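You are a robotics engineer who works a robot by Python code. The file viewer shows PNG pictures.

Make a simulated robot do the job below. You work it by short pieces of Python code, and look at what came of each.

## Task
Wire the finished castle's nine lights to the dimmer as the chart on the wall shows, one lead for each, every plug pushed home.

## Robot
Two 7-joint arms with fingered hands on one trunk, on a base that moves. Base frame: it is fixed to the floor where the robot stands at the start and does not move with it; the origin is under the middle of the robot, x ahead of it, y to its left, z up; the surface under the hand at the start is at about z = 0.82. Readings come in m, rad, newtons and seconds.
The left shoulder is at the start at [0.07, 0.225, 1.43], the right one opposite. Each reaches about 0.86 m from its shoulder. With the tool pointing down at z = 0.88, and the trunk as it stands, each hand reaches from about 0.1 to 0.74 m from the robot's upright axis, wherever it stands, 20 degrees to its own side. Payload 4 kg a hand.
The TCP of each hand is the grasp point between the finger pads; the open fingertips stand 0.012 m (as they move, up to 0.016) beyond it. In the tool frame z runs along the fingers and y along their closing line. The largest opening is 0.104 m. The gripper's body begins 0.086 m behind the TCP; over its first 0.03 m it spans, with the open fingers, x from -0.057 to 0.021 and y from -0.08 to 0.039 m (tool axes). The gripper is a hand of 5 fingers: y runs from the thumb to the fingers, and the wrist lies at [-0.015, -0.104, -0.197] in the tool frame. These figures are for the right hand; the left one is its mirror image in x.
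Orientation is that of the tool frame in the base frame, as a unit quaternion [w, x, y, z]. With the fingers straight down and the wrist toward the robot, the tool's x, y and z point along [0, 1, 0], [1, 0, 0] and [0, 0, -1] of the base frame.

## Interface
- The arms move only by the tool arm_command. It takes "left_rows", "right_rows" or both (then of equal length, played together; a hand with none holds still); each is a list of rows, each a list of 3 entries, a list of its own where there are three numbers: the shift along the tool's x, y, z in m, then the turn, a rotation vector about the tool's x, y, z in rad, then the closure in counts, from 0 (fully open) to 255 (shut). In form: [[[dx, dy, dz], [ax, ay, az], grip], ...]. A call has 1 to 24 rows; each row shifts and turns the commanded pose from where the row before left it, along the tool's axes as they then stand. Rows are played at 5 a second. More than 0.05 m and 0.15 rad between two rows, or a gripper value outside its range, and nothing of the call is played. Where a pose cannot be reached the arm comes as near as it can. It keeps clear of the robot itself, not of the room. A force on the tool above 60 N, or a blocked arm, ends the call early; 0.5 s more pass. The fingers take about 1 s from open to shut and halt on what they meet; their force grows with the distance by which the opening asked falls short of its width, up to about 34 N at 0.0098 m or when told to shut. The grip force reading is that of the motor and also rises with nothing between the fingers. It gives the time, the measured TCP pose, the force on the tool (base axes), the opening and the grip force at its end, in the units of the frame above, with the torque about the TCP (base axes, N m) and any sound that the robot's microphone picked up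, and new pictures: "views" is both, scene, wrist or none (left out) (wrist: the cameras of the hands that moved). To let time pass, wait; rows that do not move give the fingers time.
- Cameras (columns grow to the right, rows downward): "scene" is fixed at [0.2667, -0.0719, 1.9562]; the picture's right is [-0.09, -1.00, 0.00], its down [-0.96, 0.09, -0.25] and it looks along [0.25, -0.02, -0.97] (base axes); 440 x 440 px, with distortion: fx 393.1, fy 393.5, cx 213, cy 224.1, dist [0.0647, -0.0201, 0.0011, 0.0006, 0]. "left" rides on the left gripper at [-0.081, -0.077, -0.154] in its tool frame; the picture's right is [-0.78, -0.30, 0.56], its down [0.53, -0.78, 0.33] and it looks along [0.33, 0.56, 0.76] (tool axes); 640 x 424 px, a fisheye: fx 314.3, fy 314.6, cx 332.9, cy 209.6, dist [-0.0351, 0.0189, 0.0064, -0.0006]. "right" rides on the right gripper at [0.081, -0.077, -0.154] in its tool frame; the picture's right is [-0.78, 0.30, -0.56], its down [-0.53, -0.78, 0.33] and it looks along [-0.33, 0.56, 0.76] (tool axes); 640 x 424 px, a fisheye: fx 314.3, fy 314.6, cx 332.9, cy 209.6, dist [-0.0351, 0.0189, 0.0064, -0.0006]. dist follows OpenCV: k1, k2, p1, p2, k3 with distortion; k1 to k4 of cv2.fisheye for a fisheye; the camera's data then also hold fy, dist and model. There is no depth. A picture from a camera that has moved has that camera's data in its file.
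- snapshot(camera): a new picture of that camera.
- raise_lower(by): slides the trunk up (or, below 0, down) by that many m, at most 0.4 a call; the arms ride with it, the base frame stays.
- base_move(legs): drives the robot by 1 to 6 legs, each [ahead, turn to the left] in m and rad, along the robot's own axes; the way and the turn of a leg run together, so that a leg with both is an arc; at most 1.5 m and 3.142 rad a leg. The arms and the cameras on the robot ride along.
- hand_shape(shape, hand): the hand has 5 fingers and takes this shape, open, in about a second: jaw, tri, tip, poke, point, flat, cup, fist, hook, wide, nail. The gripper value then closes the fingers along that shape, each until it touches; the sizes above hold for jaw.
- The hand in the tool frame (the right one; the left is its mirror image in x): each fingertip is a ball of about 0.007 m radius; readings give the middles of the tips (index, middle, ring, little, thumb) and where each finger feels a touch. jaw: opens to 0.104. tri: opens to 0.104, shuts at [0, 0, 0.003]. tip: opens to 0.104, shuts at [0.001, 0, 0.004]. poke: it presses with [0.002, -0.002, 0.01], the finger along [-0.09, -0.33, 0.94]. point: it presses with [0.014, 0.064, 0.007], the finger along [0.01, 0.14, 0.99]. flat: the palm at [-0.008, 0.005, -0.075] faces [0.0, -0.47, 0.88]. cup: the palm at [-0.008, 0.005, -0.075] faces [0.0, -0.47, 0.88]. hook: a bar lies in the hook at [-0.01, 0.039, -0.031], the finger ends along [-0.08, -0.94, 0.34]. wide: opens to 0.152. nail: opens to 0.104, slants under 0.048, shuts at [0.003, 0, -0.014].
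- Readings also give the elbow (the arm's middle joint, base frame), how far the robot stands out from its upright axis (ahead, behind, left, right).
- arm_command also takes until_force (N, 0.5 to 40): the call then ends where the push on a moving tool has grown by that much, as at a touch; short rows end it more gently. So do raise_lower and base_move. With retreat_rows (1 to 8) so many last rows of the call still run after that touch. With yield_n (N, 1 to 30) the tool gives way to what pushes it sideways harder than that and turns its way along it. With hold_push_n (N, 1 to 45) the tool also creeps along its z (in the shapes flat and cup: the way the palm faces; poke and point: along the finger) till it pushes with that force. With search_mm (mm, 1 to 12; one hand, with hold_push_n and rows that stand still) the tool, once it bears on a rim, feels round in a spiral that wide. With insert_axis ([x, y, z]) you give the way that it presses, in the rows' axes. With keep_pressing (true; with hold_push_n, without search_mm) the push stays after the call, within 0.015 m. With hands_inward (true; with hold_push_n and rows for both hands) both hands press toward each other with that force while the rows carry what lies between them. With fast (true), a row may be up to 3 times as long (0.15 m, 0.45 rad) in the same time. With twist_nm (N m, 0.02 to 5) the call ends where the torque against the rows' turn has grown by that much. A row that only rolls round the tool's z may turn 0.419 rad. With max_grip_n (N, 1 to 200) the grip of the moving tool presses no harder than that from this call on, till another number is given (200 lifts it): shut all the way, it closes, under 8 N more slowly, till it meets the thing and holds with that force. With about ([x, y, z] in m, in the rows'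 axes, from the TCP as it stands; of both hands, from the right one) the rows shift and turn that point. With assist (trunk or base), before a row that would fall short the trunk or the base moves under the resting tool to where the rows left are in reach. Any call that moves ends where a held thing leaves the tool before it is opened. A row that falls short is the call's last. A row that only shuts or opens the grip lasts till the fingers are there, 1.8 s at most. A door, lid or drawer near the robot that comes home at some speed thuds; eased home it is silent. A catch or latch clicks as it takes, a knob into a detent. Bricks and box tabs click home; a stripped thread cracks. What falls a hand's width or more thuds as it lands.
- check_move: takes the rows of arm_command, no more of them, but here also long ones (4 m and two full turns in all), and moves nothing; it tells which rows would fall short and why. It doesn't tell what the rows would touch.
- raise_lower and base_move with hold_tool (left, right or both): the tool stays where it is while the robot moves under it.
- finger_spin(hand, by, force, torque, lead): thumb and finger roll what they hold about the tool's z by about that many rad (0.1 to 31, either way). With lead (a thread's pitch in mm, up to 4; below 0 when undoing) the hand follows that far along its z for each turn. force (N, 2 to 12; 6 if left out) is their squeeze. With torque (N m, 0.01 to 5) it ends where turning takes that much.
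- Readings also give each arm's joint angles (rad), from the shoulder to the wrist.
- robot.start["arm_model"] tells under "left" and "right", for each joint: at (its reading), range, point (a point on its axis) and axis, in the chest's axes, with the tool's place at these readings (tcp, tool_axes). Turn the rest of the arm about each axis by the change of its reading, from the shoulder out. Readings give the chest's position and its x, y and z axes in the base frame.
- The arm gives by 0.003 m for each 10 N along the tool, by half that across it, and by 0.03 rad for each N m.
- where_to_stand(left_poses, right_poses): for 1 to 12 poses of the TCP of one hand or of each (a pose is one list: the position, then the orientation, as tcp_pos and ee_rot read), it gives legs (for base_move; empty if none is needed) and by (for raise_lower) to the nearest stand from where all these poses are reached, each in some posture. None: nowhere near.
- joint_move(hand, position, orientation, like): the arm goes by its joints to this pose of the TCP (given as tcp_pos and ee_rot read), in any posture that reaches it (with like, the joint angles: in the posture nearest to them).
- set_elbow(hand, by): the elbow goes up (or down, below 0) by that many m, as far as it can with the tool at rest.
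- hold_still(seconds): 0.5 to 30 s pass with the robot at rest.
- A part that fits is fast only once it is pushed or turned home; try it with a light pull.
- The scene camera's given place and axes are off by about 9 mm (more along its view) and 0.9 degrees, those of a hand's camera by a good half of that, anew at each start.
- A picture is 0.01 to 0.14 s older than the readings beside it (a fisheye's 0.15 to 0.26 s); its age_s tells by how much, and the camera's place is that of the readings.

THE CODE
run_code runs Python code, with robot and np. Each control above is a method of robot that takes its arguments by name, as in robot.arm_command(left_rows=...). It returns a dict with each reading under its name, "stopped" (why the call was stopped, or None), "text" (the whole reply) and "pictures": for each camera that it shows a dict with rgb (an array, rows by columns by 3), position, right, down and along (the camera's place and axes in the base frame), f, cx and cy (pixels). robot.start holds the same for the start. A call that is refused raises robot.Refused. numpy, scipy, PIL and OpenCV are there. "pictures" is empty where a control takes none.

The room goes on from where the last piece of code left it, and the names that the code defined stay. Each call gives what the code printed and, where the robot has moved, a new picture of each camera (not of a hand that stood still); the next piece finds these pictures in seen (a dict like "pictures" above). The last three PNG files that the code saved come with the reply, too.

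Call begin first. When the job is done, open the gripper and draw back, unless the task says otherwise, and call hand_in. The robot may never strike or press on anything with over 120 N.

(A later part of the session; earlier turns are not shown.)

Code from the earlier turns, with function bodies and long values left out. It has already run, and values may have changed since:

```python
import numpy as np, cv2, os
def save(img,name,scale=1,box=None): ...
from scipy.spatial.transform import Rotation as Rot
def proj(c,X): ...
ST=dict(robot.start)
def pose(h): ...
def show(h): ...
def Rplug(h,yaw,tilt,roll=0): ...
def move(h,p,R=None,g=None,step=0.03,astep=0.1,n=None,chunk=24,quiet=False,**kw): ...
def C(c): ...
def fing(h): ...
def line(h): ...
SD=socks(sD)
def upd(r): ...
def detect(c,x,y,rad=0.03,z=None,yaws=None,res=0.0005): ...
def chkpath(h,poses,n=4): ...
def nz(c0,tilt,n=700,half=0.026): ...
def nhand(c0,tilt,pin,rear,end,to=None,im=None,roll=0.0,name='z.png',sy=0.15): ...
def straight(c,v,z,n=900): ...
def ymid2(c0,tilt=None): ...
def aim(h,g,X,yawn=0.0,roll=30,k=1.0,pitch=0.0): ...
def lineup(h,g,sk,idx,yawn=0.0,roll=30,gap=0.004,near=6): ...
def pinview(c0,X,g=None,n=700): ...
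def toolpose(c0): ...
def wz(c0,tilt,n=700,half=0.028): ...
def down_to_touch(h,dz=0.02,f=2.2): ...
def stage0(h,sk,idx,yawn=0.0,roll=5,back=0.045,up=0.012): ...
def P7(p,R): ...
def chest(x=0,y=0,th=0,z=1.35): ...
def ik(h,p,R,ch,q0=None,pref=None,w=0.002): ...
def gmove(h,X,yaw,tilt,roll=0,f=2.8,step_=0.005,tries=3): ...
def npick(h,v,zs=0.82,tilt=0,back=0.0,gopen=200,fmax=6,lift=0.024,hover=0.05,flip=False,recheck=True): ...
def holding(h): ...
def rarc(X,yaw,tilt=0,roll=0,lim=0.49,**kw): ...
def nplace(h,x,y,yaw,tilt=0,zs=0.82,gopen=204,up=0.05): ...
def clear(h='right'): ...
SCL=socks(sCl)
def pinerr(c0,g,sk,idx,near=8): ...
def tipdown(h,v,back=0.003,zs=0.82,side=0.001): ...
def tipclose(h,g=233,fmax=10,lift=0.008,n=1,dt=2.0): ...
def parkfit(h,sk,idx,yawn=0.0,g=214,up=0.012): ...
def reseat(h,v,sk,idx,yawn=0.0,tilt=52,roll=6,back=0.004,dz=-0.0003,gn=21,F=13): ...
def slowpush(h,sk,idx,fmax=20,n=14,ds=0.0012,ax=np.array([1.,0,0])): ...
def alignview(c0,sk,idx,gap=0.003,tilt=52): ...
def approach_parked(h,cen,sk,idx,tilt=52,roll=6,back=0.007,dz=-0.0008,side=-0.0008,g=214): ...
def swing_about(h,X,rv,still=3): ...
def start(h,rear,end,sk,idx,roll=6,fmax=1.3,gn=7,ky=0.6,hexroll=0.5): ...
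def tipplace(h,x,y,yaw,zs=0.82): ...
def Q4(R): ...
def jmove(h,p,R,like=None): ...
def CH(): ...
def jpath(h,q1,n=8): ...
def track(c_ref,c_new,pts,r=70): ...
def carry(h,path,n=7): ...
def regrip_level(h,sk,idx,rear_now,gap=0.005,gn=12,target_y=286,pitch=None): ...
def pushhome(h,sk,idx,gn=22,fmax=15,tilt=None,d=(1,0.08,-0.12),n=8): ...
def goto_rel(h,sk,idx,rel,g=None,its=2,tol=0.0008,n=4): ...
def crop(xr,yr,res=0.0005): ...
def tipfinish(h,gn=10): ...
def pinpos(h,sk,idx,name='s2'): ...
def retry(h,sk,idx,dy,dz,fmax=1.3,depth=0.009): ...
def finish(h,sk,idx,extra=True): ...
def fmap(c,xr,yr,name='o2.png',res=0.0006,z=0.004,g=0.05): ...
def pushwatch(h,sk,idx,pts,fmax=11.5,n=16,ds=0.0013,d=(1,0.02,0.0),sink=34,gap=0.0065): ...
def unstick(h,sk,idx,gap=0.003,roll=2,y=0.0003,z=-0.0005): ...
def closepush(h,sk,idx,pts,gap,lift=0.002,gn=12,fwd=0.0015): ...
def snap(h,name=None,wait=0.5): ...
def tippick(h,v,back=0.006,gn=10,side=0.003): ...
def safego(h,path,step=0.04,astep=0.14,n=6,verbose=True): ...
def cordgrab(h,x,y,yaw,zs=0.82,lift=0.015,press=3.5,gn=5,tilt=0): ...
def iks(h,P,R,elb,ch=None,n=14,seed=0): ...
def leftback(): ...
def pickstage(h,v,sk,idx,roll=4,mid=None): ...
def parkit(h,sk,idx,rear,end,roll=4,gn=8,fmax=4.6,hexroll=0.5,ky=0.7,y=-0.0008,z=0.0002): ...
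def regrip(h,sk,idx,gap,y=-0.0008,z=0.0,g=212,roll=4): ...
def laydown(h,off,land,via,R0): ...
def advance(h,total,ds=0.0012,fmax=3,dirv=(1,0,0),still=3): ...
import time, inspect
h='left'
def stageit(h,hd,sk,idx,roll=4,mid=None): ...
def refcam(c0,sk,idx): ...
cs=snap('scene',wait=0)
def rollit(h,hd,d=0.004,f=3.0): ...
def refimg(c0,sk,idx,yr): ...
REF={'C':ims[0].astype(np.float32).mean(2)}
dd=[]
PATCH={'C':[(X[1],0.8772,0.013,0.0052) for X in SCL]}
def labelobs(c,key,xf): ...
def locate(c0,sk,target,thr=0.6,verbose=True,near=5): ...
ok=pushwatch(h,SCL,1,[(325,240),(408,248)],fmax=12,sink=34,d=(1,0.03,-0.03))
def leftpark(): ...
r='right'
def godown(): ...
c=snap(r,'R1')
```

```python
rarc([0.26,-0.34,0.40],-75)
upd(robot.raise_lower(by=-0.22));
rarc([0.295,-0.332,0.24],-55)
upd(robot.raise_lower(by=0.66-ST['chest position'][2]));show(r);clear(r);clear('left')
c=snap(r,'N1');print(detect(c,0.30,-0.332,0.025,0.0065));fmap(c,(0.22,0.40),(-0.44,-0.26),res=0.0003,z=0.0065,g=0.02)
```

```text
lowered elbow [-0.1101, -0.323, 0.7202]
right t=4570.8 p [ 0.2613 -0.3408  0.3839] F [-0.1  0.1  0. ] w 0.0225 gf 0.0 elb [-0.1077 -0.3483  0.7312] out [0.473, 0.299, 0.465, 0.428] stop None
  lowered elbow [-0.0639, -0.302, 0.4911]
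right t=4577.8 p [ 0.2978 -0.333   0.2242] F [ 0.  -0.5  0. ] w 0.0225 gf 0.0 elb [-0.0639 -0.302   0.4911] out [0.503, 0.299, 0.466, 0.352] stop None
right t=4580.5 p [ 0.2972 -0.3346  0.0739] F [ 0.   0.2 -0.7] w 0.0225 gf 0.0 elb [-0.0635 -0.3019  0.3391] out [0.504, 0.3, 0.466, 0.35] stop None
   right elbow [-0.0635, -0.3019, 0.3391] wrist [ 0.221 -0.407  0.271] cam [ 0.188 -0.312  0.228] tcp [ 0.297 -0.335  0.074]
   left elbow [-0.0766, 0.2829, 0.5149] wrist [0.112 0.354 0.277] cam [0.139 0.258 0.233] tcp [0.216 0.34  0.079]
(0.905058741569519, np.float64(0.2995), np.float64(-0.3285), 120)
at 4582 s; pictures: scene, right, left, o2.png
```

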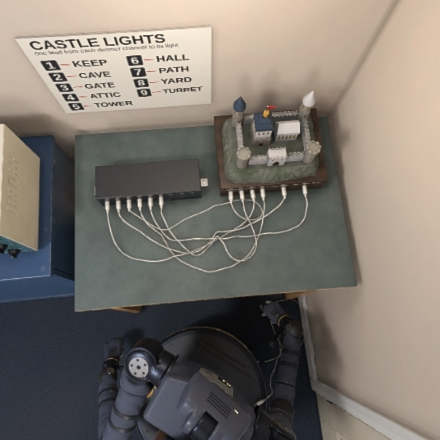

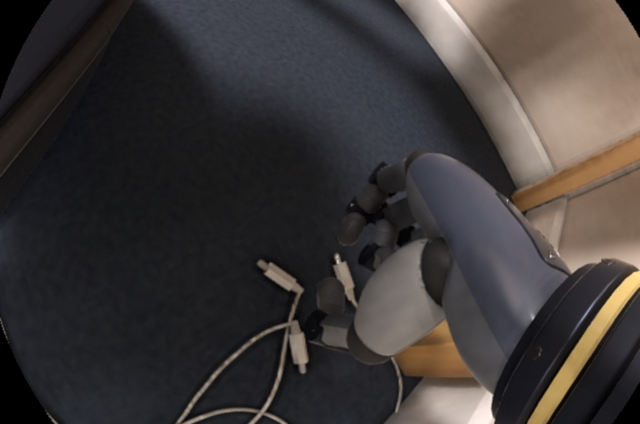

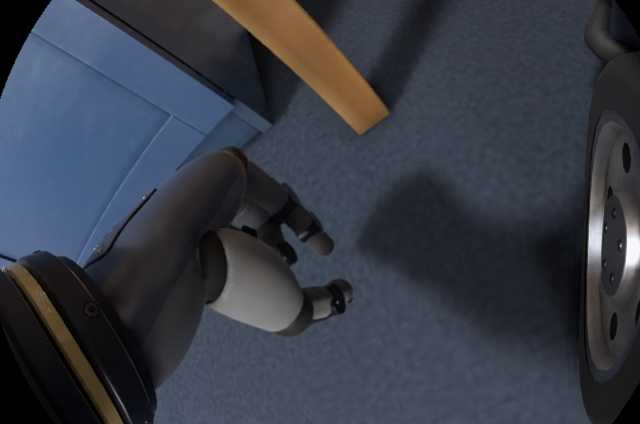

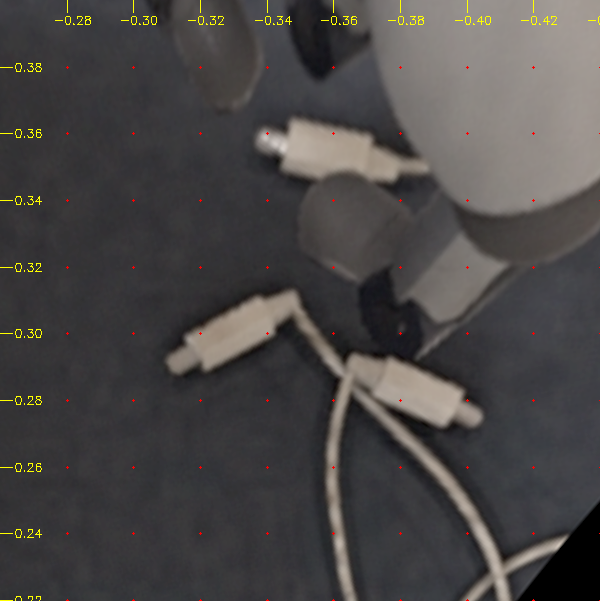

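```python
v=np.array([0.2995,-0.3285,0.0065,np.radians(120),0,0])
ok=npick(r,v,zs=0,flip=True,back=0.001,lift=0.04);print(ok);show(r);clear(r)
```

```text
recheck [  0.8078   0.297   -0.3265 134.    ]
  p [ 0.2999 -0.3282 -0.0071] F [-0.34, 0.55, 2.57] T [0.02, 0.0, -0.01] w 0.0225 gf 0.0 
  touch [[0.0064, 0.0135, -0.0071], None, None, None, None]
  tips [ 0.3112 -0.3139  0.0075] [ 0.2834 -0.3396  0.0078] out [0.501, 0.3, 0.466, 0.346]
  p [ 0.2999 -0.328  -0.0075] F [-0.13, 0.54, 2.29] T [0.04, 0.0, 0.03] w 0.0075 gf 5.8 
  p [ 0.3002 -0.3286  0.0313] F [0.07, 0.36, 0.11] T [-0.01, 0.0, 0.01] w 0.0064 gf 6.3 
  w 0.0064 gf 6.3 idx [0.0037, 0.0096, -0.0124] th [0.003, -0.0131, -0.015] touch [[0.0032, 0.0037, -0.0117], None, None, None, [0.0024, -0.0066, -0.0138]] F [0.07, 0.36, 0.11]
True
right t=4597.5 p [ 0.3002 -0.3286  0.0313] F [ 0.1 -0.8 -0.5] w 0.0064 gf 6.3 elb [-0.0393 -0.3324  0.346 ] out [0.501, 0.3, 0.466, 0.366] stop None
   right elbow [-0.0393, -0.3324, 0.346] wrist [ 0.236 -0.412  0.228] cam [ 0.189 -0.324  0.186] tcp [ 0.3   -0.329  0.031]
at 4598 s; pictures: scene, right, n.png
```

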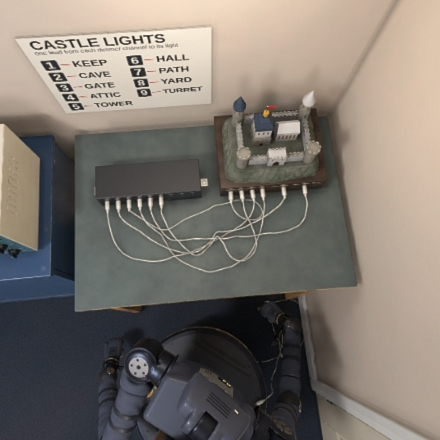

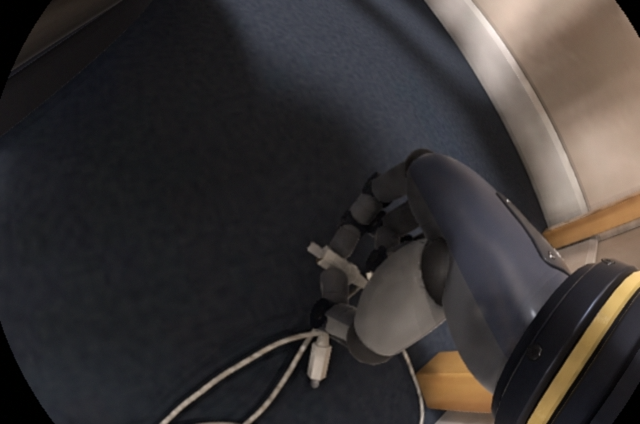

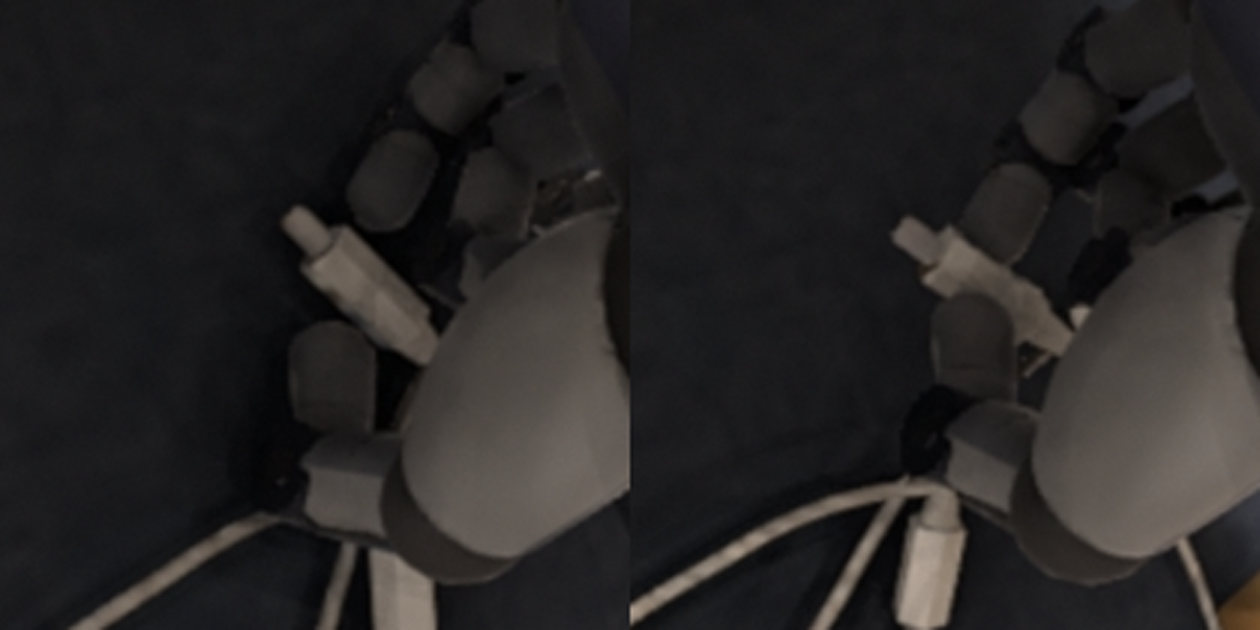

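```python
rarc([0.27,-0.325,0.16],-65);a=snap(r,wait=0.5)['rgb']
upd(robot.raise_lower(by=0.15));rarc([0.24,-0.31,0.31],-90);print(holding(r))
b=snap(r,'N1',wait=0.5)['rgb'];save(np.hstack([a,b]),'n.png')
```

```text
right t=4603.1 p [ 0.2709 -0.3261  0.1464] F [ 0.1 -0.6 -0.5] w 0.006 gf 6.1 elb [-0.1227 -0.3226  0.3489] out [0.476, 0.299, 0.466, 0.405] stop None
right t=4609.3 p [ 0.2401 -0.3113  0.2958] F [-0.3 -0.8 -0.3] w 0.0066 gf 6.5 elb [-0.1614 -0.2382  0.4947] out [0.431, 0.299, 0.466, 0.353] stop None
True
at 4611 s; pictures: scene, right, left, n.png
```

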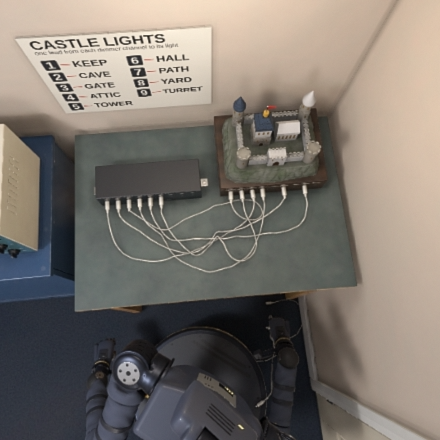

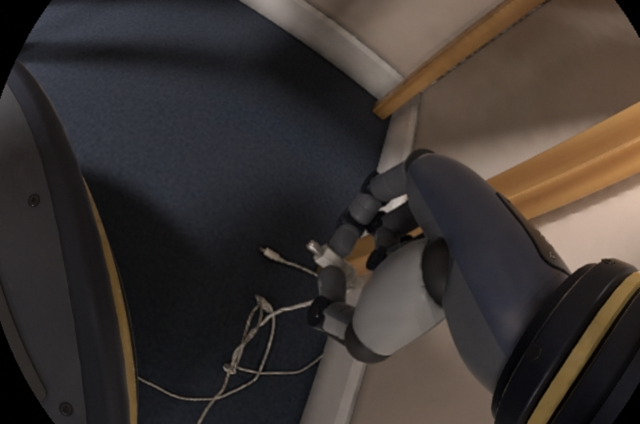

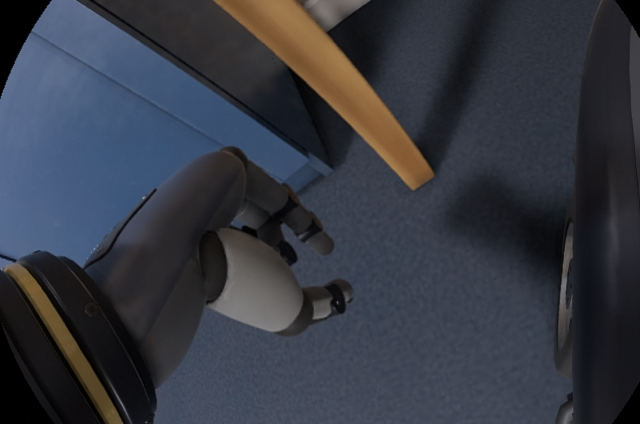

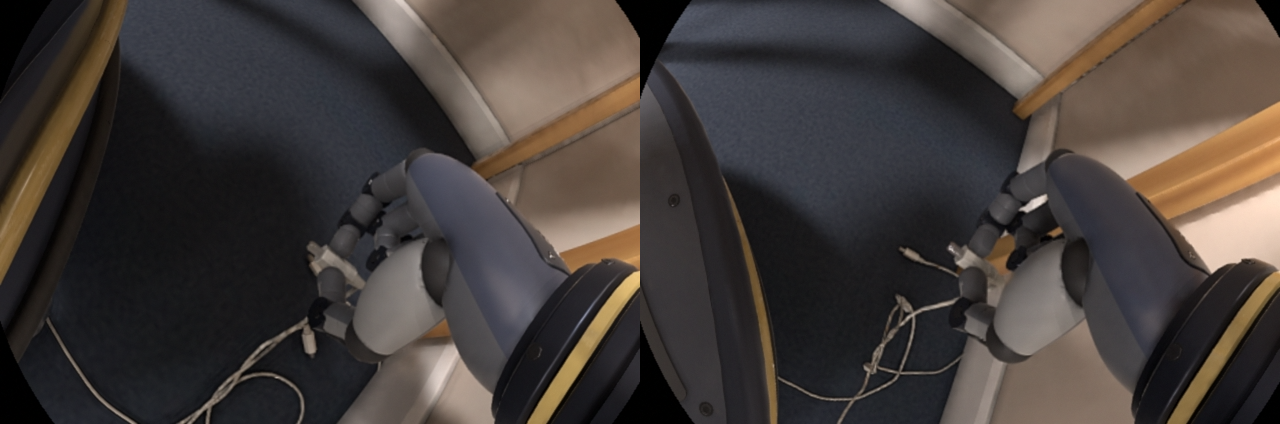

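```python
a=snap(r,wait=0)['rgb'][230:424,120:360]
upd(robot.raise_lower(by=0.15));print(holding(r));line(r)
b=snap(r,'N1',wait=1)['rgb'][230:424,120:360];save(np.hstack([a,b]),'n.png',3.5)
```

```text
True
  p [ 0.2404 -0.3109  0.4461] F None T [0.03, -0.02, 0.04] w 0.0066 gf 6.4
at 4618 s; pictures: scene, right, left, n.png
```

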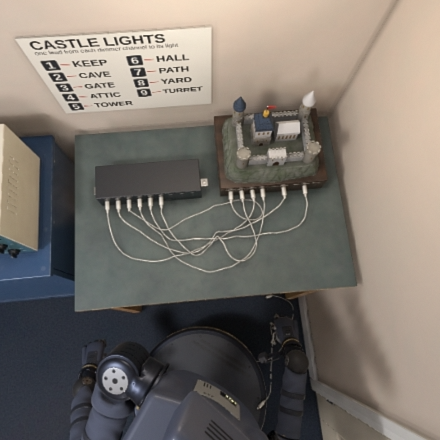

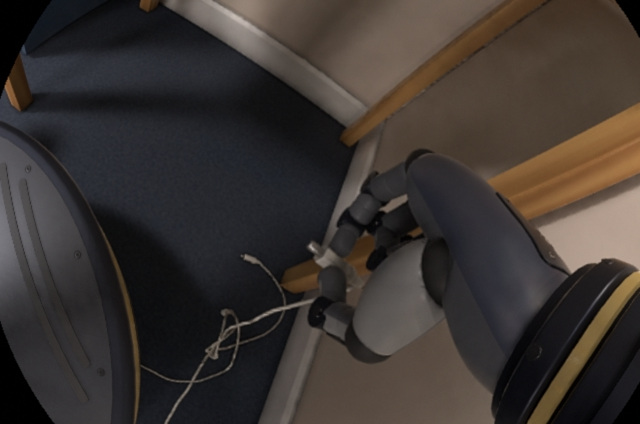

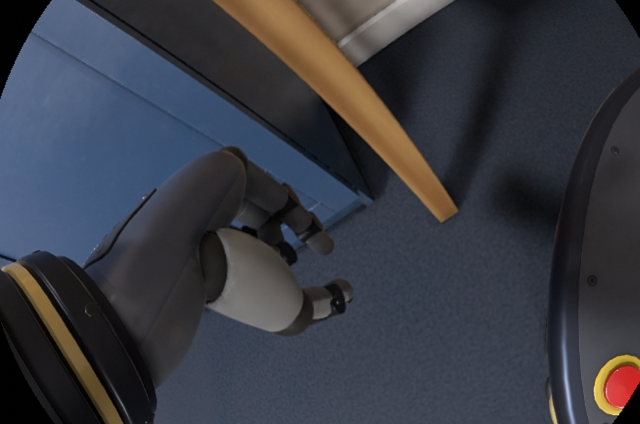

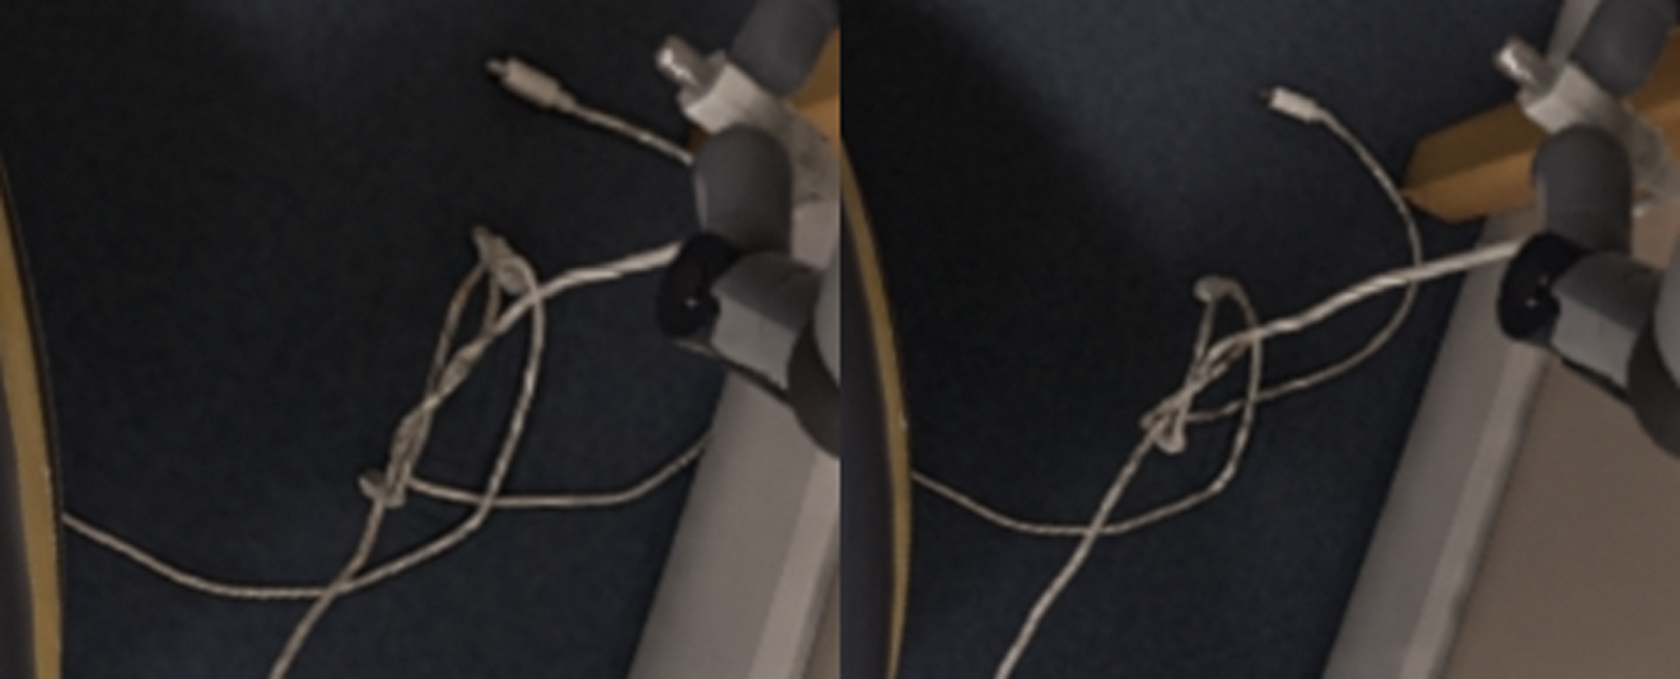

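```python
ims=[]
for i in range(3):
    upd(robot.raise_lower(by=0.08));print(holding(r));line(r)
    ims.append(snap(r,'N1',wait=1)['rgb'][230:424,120:360])
    if not holding(r): break
save(np.hstack(ims),'n.png',2.5)
```

```text
True
  p [ 0.241  -0.3114  0.5233] F None T [-0.03, -0.01, -0.01] w 0.0061 gf 6.4 
True
  p [ 0.2417 -0.3107  0.6059] F None T [0.05, 0.04, -0.03] w 0.0062 gf 6.0 
True
  p [ 0.2418 -0.3119  0.6833] F None T [-0.03, 0.03, -0.01] w 0.0062 gf 6.3
at 4631 s; pictures: scene, right, left, n.png
```

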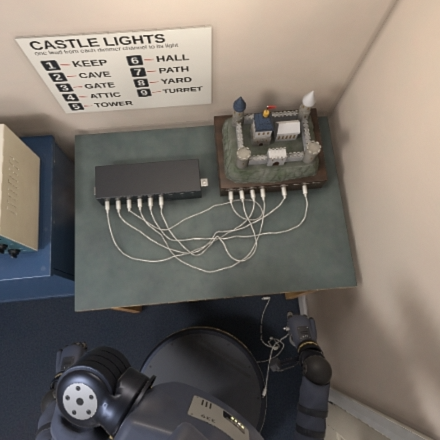

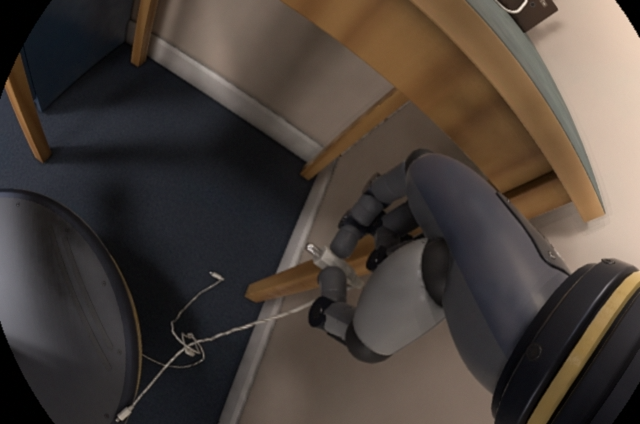

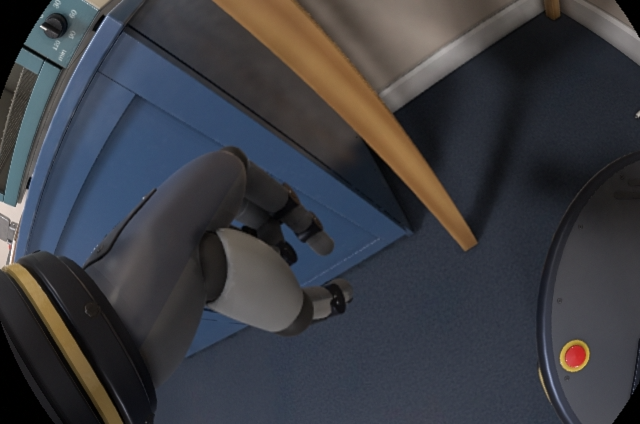

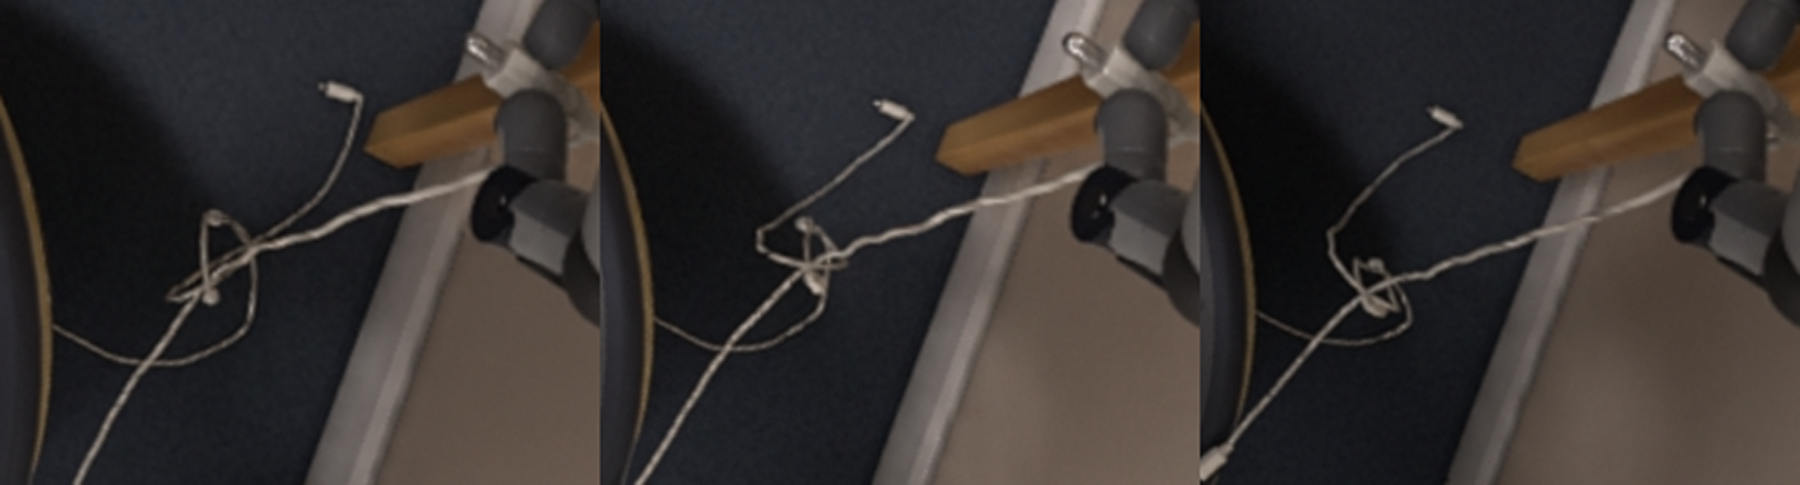

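```python
ims=[]
for i in range(3):
    upd(robot.raise_lower(by=0.045));print(holding(r));line(r)
    ims.append(snap(r,'N1',wait=1.5)['rgb'][230:424,120:360])
    if not holding(r): break
save(np.hstack(ims),'n.png',2.5)
```

```text
True
  p [ 0.2409 -0.3121  0.7301] F None T [0.04, 0.02, 0.01] w 0.005 gf 5.7 
True
  p [ 0.2402 -0.3109  0.775 ] F None T [0.03, 0.0, 0.02] w 0.0051 gf 5.8 
True
  p [ 0.2404 -0.3116  0.8204] F None T [0.0, 0.01, 0.02] w 0.0055 gf 6.3
at 4644 s; pictures: scene, right, left, n.png
```

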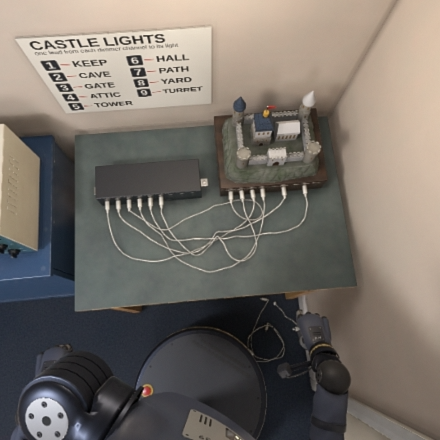

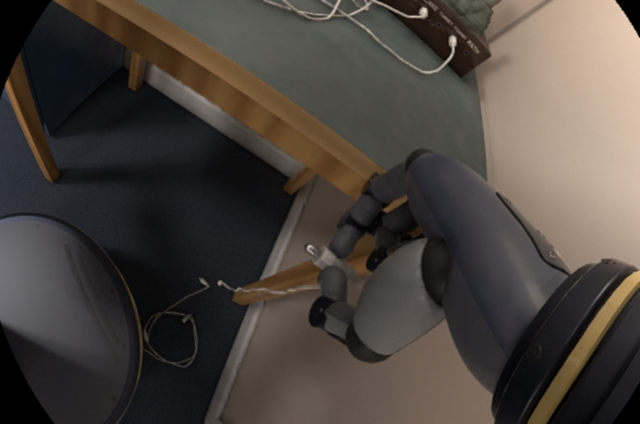

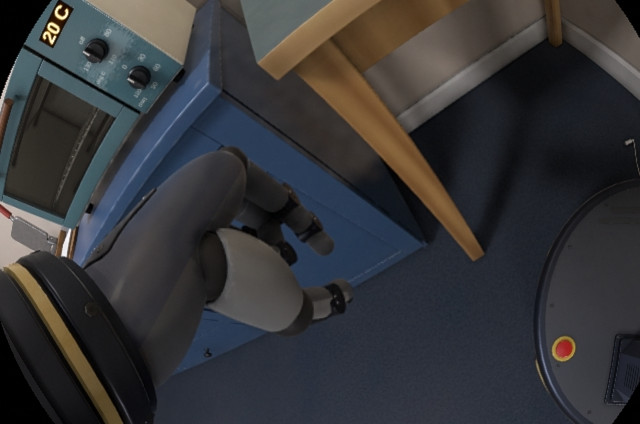

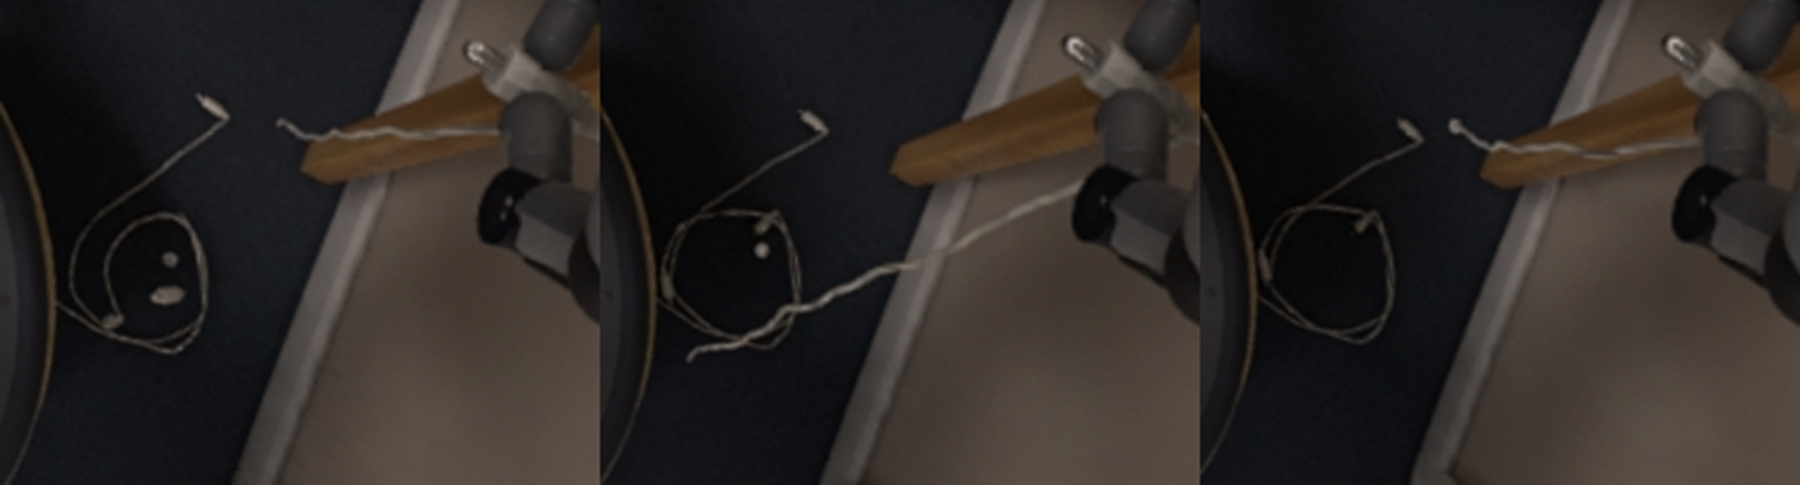

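```python
upd(robot.raise_lower(by=1.44-ST['chest position'][2]));show(r)
for roll in (0,-30,-45):
  for yaw in (-90,-70):
    R0=Rplug(r,yaw,0,roll)
    path=[([0.27,-0.30,1.15],Rplug(r,yaw,0,roll*0.6)),([0.30,-0.28,1.47],R0),([0.55,-0.04,1.47],R0),([0.55,-0.04,1.40],R0),([0.42,-0.03,1.2],R0),([0.38,-0.15,1.05],Rplug(r,yaw,0,roll*0.5))]
    t=chkpath(r,path,n=4);print(roll,yaw,t[:200].replace('\n',' '))
```

```text
right t=4648.2 p [ 0.2401 -0.3114  0.926 ] F [-1.2  0.1  0.3] w 0.0056 gf 6.0 elb [-0.1633 -0.2412  1.122 ] out [0.431, 0.299, 0.466, 0.356] stop None
0 -90 right hand would fall short: row 12, 13, 14, 15 (row 12: the arm would meet the robot's body; short by 0.019 m and 0.0 rad; another posture of the arm reaches the last pose; with assist the robot look
0 -70 every row is in reach right fingertips at the last pose, as now bent (base frame): [[0.387, -0.143, 1.064], [0.381, -0.159, 1.108], [0.385, -0.175, 1.116], [0.387, -0.187, 1.12], [0.367, -0.153, 1.065
-30 -90 right hand would fall short: row 5, 6, 7, 8, 9, 10 (row 5: joint 4 at its end (1 is at the shoulder); short by 0.061 m and 0.052 rad; another posture of the arm reaches the last pose; with assist the 
-30 -70 every row is in reach right fingertips at the last pose, as now bent (base frame): [[0.383, -0.145, 1.066], [0.367, -0.165, 1.105], [0.369, -0.181, 1.113], [0.37, -0.193, 1.116], [0.364, -0.154, 1.061
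-45 -90 right hand would fall short: row 5, 6, 7, 8, 9, 10, 11 (row 5: joint 4 at its end (1 is at the shoulder); short by 0.062 m and 0.052 rad; another posture of the arm reaches the last pose; with assist 
-45 -70 right hand would fall short: row 6, 7 (row 6: joint 4 at its end (1 is at the shoulder); short by 0.011 m and 0.017 rad; another posture of the arm reaches the last pose; with assist the robot looks f
at 4650 s; pictures: scene, right, left
```

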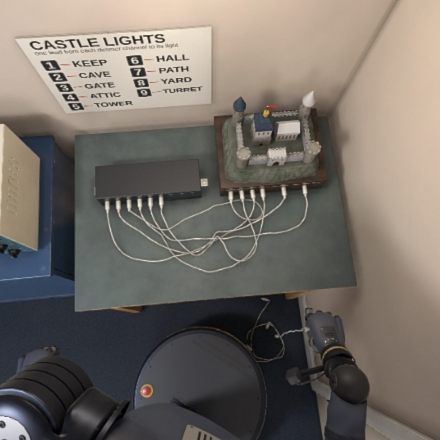

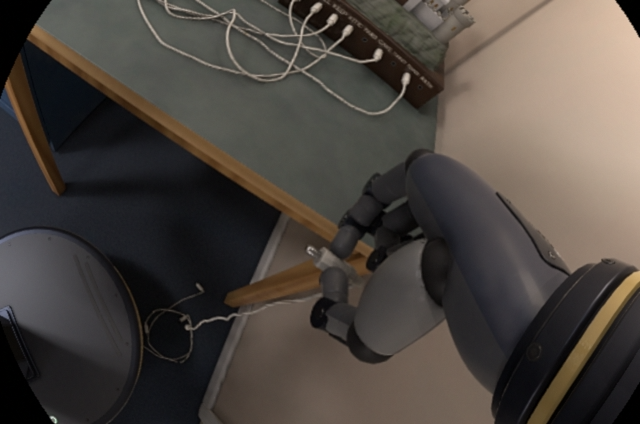

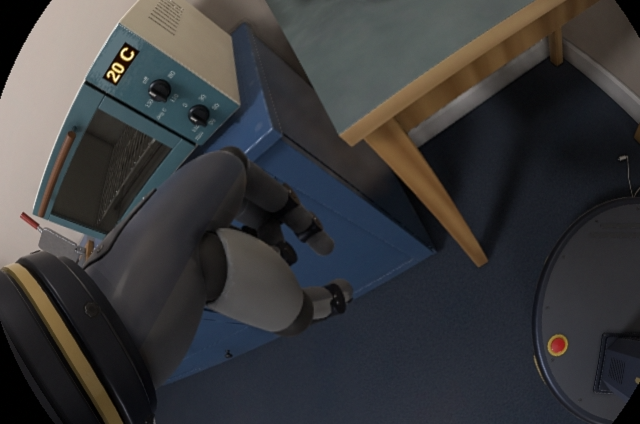

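```python
for X,yaw,roll in [([0.27,-0.22,1.05],-80,-8),([0.29,-0.16,1.2],-72,-18),([0.30,-0.12,1.35],-70,-25),([0.31,-0.10,1.475],-70,-30)]:
    ok=rarc(X,yaw,0,roll);clear(r)
    if not ok or not holding(r) or ST['short'] or ST['right_elbow'][1]<-0.40: break
upd(robot.hold_still(seconds=3));print(holding(r))
```

```text
right t=4656.0 p [ 0.2721 -0.2211  1.0354] F [-0.1 -0.1  0.7] w 0.0059 gf 6.2 elb [-0.1504 -0.2499  1.1203] out [0.404, 0.3, 0.466, 0.357] stop None
   right elbow [-0.1504, -0.2499, 1.1203] wrist [ 0.146 -0.26   1.215] cam [ 0.161 -0.16   1.177] tcp [ 0.272 -0.221  1.035]
right t=4659.8 p [ 0.2964 -0.1614  1.1855] F [-0.6  0.  -0.3] w 0.0059 gf 6.0 elb [-0.059  -0.3062  1.1201] out [0.382, 0.3, 0.466, 0.36] stop None
   right elbow [-0.059, -0.3062, 1.1201] wrist [ 0.149 -0.226  1.34 ] cam [ 0.156 -0.123  1.308] tcp [ 0.296 -0.161  1.186]
!! right hand out of reach, approached as far as the arm can: row 2 (row 2: joint 4 at its end (1 is at the shoulder); short by 0.018 m and 0.017 rad)
!! right hand out of reach, approached as far as the arm can: row 1 (row 1: joint 4 at its end (1 is at the shoulder); short by 0.014 m and 0.017 rad)
!! right hand out of reach, approached as far as the arm can: row 1 (row 1: joint 4 at its end (1 is at the shoulder); short by 0.015 m and 0.017 rad)
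right t=4662.1 p [ 0.3006 -0.1548  1.2104] F [ 0.2 -0.1 -0.9] w 0.0059 gf 5.5 elb [-0.0247 -0.3229  1.1288] out [0.383, 0.299, 0.466, 0.356] stop None
   right elbow [-0.0247, -0.3229, 1.1288] wrist [ 0.151 -0.221  1.363] cam [ 0.158 -0.117  1.331] tcp [ 0.301 -0.155  1.21 ]
True
at 4666 s; pictures: scene, right
```

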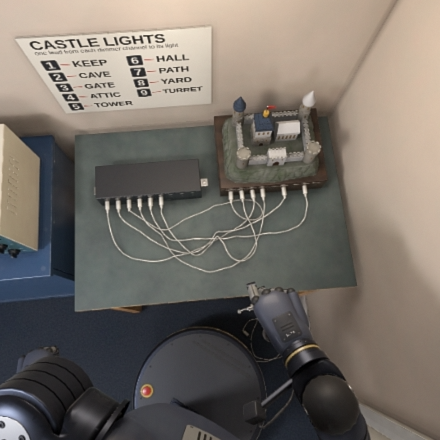

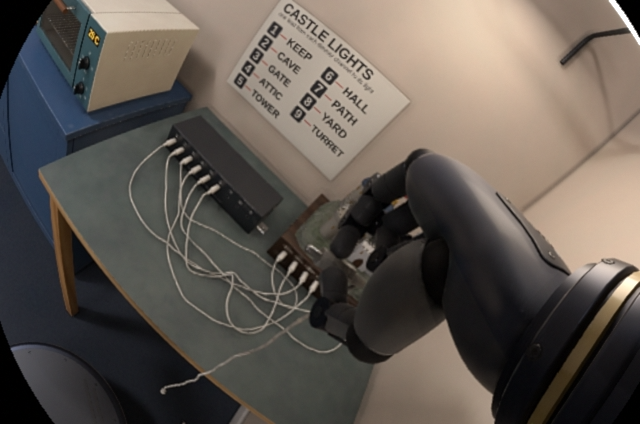

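```python
cands=[[([0.325,-0.08,1.22],Rplug(r,-68,0,-15)),([0.325,-0.06,1.35],Rplug(r,-68,0,-20)),([0.325,-0.06,1.475],Rplug(r,-68,0,-25))],
       [([0.325,-0.15,1.22],Rplug(r,-60,0,-10)),([0.325,-0.15,1.35],Rplug(r,-58,0,-15)),([0.325,-0.15,1.475],Rplug(r,-58,0,-20))]]
for path in cands:
    t=chkpath(r,path,n=7);print(t[:150].replace('\n',' '))
    if t.startswith('every'): break
else: path=[]
def rgo(path,lim=-0.39,stp=0.05):
    for p,R in path:
        p0,R0=pose(r);rv=Rot.from_matrix(R0.T@R).as_rotvec();n=max(1,int(np.ceil(max(np.linalg.norm(np.array(p)-p0)/stp,np.linalg.norm(rv)/0.25))))
        for i in range(1,n+1):
            move(r,p0+(np.array(p)-p0)*i/n,R0@Rot.from_rotvec(rv*i/n).as_matrix(),step=0.017,astep=0.09,quiet=True)
            if ST['stopped'] or ST['short']: clear(r);return False
            if ST['right_elbow'][1]<lim:
                upd(robot.set_elbow(hand='right',by=-0.04));print('  lowered',ST['right_elbow'])
                if ST['right_elbow'][1]<lim-0.02: clear(r);return False
        clear(r)
    return True
print(rgo(path),holding(r));upd(robot.hold_still(seconds=3))
```

```text
every row is in reach right fingertips at the last pose, as now bent (base frame): [[0.326, -0.056, 1.492], [0.304, -0.079, 1.527], [0.305, -0.095, 1.
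   right elbow [0.0643, -0.3194, 1.1556] wrist [ 0.19  -0.15   1.383] cam [ 0.189 -0.047  1.349] tcp [ 0.326 -0.079  1.221]
  lowered [0.1835, -0.373, 1.2979]
   right elbow [0.1835, -0.373, 1.2979] wrist [ 0.177 -0.135  1.499] cam [ 0.178 -0.031  1.468] tcp [ 0.325 -0.06   1.35 ]
  lowered [0.2015, -0.3716, 1.3327]
  lowered [0.2165, -0.3693, 1.3664]
  lowered [0.2252, -0.3644, 1.3962]
   right elbow [0.2252, -0.3644, 1.3962] wrist [ 0.165 -0.143  1.608] cam [ 0.168 -0.037  1.581] tcp [ 0.324 -0.061  1.474]
True True
at 4687 s; pictures: scene, right
```

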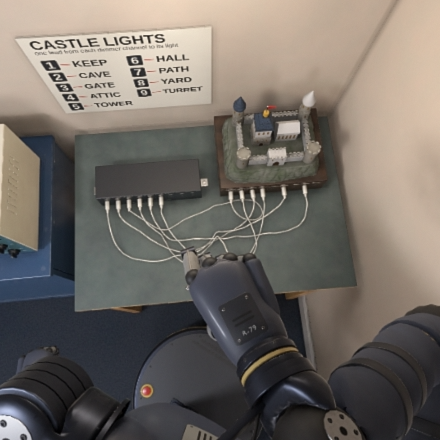

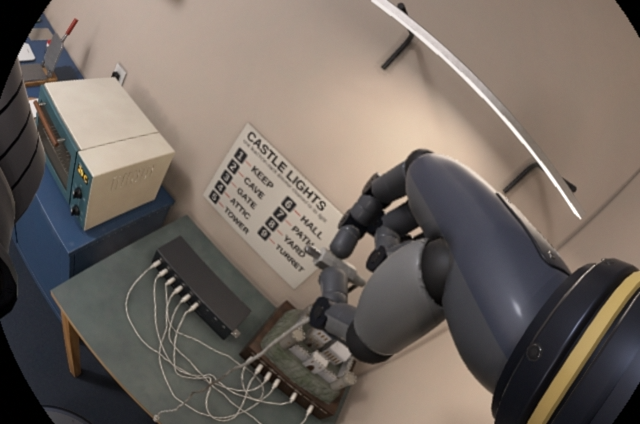

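```python
for yaw,roll in [(-100,-25),(-90,-25),(-100,-40)]:
    R0=Rplug(r,yaw,0,roll)
    path=[([0.42,-0.18,1.475],Rplug(r,(yaw-68)/2,0,roll)),([0.495,-0.30,1.46],R0),([0.495,-0.30,1.41],R0),([0.42,-0.28,1.33],R0),([0.39,-0.20,1.22],Rplug(r,-80,0,-18)),([0.385,-0.05,1.05],Rplug(r,-75,0,-8)),([0.39,0.13,0.86],Rplug(r,-70,0,0))]
    t=chkpath(r,path,n=3);print(yaw,roll,t[:250].replace('\n',' '))
```

```text
-100 -25 right hand would fall short: row 20, 21 (row 20: the arm would meet the robot's body; short by 0.033 m and 0.017 rad; no clear posture reaches the last pose from here; with assist the robot looks for a place from which the rows are in reach) right fi
-90 -25 right hand would fall short: row 20, 21 (row 20: the arm would meet the robot's body; short by 0.032 m and 0.017 rad; no clear posture reaches the last pose from here; with assist the robot looks for a place from which the rows are in reach) right fi
-100 -40 right hand would fall short: row 20, 21 (row 20: the arm would meet the robot's body; short by 0.032 m and 0.017 rad; no clear posture reaches the last pose from here; with assist the robot looks for a place from which the rows are in reach) right fi
at 4690 s; pictures: scene
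```

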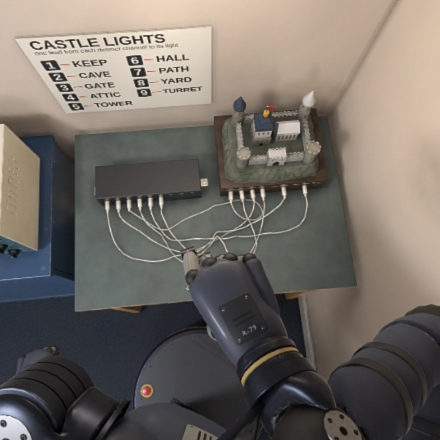

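```python
R0=Rplug(r,-95,0,-25)
head=[([0.42,-0.18,1.475],Rplug(r,-80,0,-25)),([0.495,-0.30,1.46],R0),([0.495,-0.30,1.41],R0),([0.40,-0.29,1.31],R0),([0.37,-0.20,1.19],Rplug(r,-80,0,-15)),([0.40,-0.08,1.04],Rplug(r,-80,0,-5))]
for yaw in (-140,-125,-110,-95):
    path=head+[([0.50,-0.05,0.92],Rplug(r,(yaw-80)/2,0,0)),([0.555,-0.045,0.83],Rplug(r,yaw,0,0))]
    t=chkpath(r,path,n=3);print(yaw,t[:150].replace('\n',' '))
    if t.startswith('every'): break
print(rgo(head[:2]),holding(r));upd(robot.hold_still(seconds=3))
```

```text
-140 right hand would fall short: row 21, 22, 23, 24 (row 21: the arm would meet the robot's body; short by 0.043 m and 0.14 rad; no clear posture reaches 
-125 right hand would fall short: row 21, 22, 23, 24 (row 21: the arm would meet the robot's body; short by 0.034 m and 0.087 rad; no clear posture reaches
-110 right hand would fall short: row 21, 22, 23, 24 (row 21: the arm would meet the robot's body; short by 0.025 m and 0.035 rad; no clear posture reaches
-95 right hand would fall short: row 21, 22, 23, 24 (row 21: the arm would meet the robot's body; short by 0.015 m and 0.017 rad; the last pose is in reac
  lowered [0.2118, -0.3869, 1.3955]
  lowered [0.2024, -0.4064, 1.3912]
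  lowered [0.1887, -0.4243, 1.3908]
   right elbow [0.1887, -0.4243, 1.3908] wrist [ 0.23  -0.204  1.609] cam [ 0.25  -0.101  1.581] tcp [ 0.399 -0.15   1.474]
False True
at 4704 s; pictures: scene, right
```

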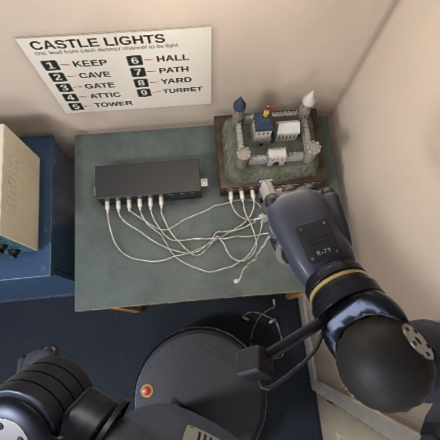

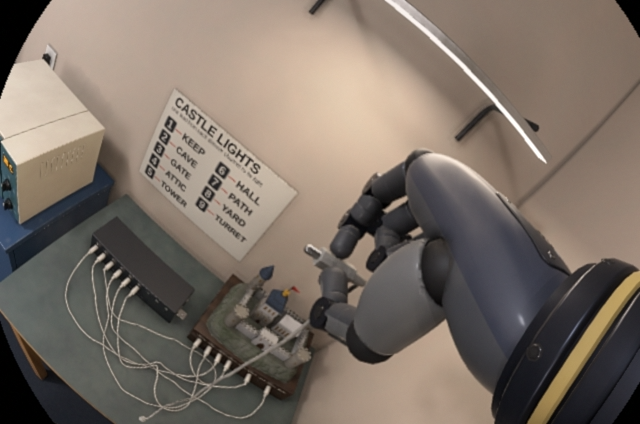

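```python
path=[([0.44,-0.14,1.478],Rplug(r,-78,0,-40)),([0.49,-0.14,1.48],Rplug(r,-82,0,-55))]
print(chkpath(r,path,n=5)[:100])
for p,R in path:
    p0,R0=pose(r)
    for k in (0.5,1):
        move(r,p0+(np.array(p)-p0)*k,R0@Rot.from_rotvec(Rot.from_matrix(R0.T@R).as_rotvec()*k).as_matrix(),step=0.012,astep=0.06,quiet=True)
        upd(robot.set_elbow(hand='right',by=-0.06));clear(r)
        if ST['right_elbow'][1]<-0.43: raise SystemExit
print(holding(r))
```

```text
every row is in reach
right fingertips at the last pose, as now bent (base frame): [[0.483, -0.136, 
   right elbow [0.1969, -0.3824, 1.3386] wrist [ 0.234 -0.202  1.588] cam [ 0.257 -0.098  1.566] tcp [ 0.419 -0.144  1.478]
   right elbow [0.1975, -0.3173, 1.2764] wrist [ 0.24  -0.197  1.561] cam [ 0.268 -0.093  1.545] tcp [ 0.44  -0.141  1.478]
!! right hand out of reach, approached as far as the arm can: row 1
   right elbow [0.1884, -0.3082, 1.2545] wrist [ 0.255 -0.192  1.535] cam [ 0.288 -0.089  1.526] tcp [ 0.465 -0.141  1.479]
!! right hand out of reach, approached as far as the arm can: row 1
   right elbow [0.1745, -0.3107, 1.242] wrist [ 0.274 -0.184  1.507] cam [ 0.311 -0.082  1.504] tcp [ 0.491 -0.139  1.479]
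True
at 4716 s; pictures: scene, right
```

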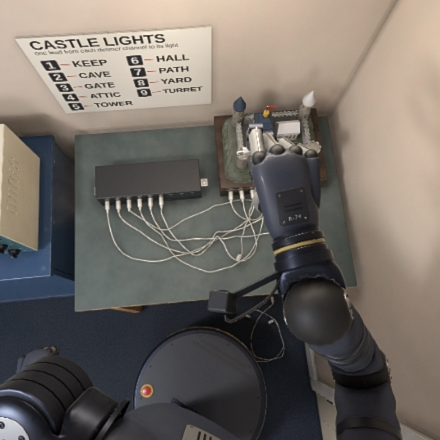

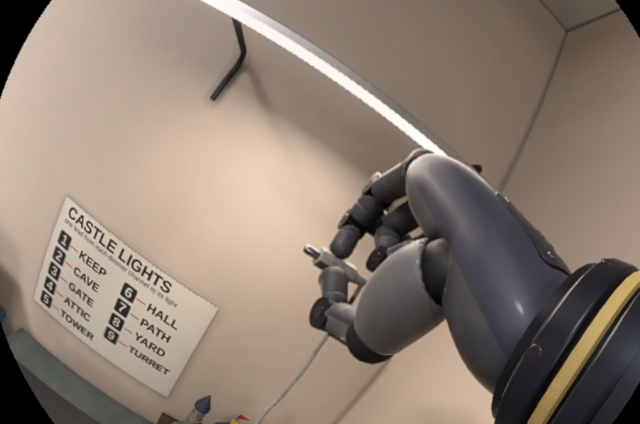

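```python
R0=Rplug(r,-98,0,-55)
print(rgo([([0.505,-0.285,1.47],R0)],stp=0.04),holding(r));upd(robot.hold_still(seconds=6))
ims=[snap('scene',wait=0.35)['rgb'][170:320,200:350] for i in range(4)];save(np.hstack(ims),'n.png',3)
cs=C(snap('scene',wait=0));print([proj(cs,np.array(X))[0]-[200,170] for X in ([0.493,-0.307,0.89],[0.493,-0.307,0.82])])
```

```text
lowered [0.1523, -0.3607, 1.2415]
  lowered [0.1514, -0.3432, 1.2306]
   right elbow [0.1514, -0.3432, 1.2306] wrist [ 0.284 -0.27   1.497] cam [ 0.348 -0.182  1.495] tcp [ 0.505 -0.286  1.47 ]
True True
Traceback (most recent call last):
  File "code395", line 3, in <module>
    ims=[snap('scene',wait=0.35)['rgb'][170:320,200:350] for i in range(4)];save(np.hstack(ims),'n.png',3)
         ~~~~^^^^^^^^^^^^^^^^^^^
  File "code279", line 4, in snap
    if wait: upd(robot.hold_still(seconds=wait))
                 ~~~~~~~~~~~~~~~~^^^^^^^^^^^^^^
Refused: 0.35 is not a number from 0.5 to 30
at 4733 s; pictures: scene, right
```

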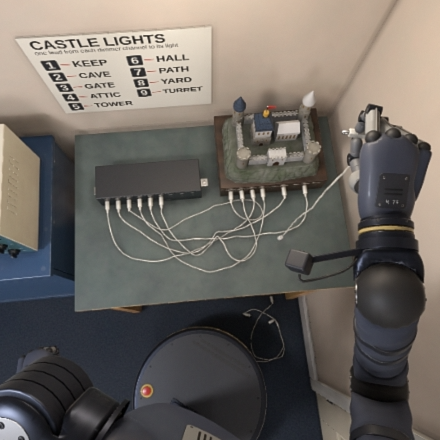

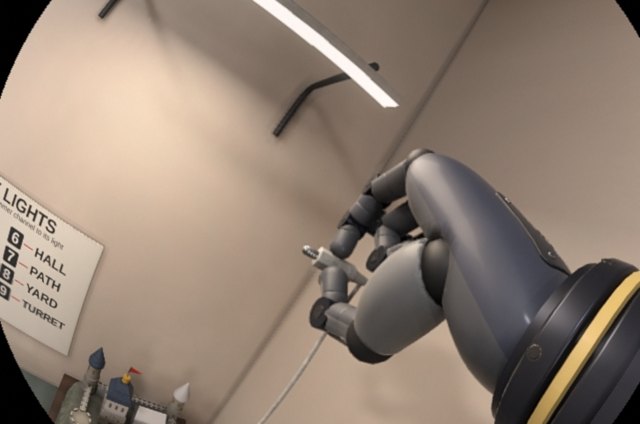

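```python
ims=[snap('scene',wait=0.5)['rgb'][200:290,240:330] for i in range(4)];save(np.hstack(ims),'n.png',4)
cs=C(snap('scene',wait=0));print([(proj(cs,np.array(X))[0]-[240,200])*4 for X in ([0.493,-0.307,0.89],[0.493,-0.307,0.82],[0.493,-0.287,0.89],[0.473,-0.307,0.89])])
```

```text
[array([199.9774, 135.8731]), array([181.9482, 157.2937]), array([171.2568, 138.3872]), array([204.0605, 164.0226])]
at 4740 s; pictures: scene, n.png
```

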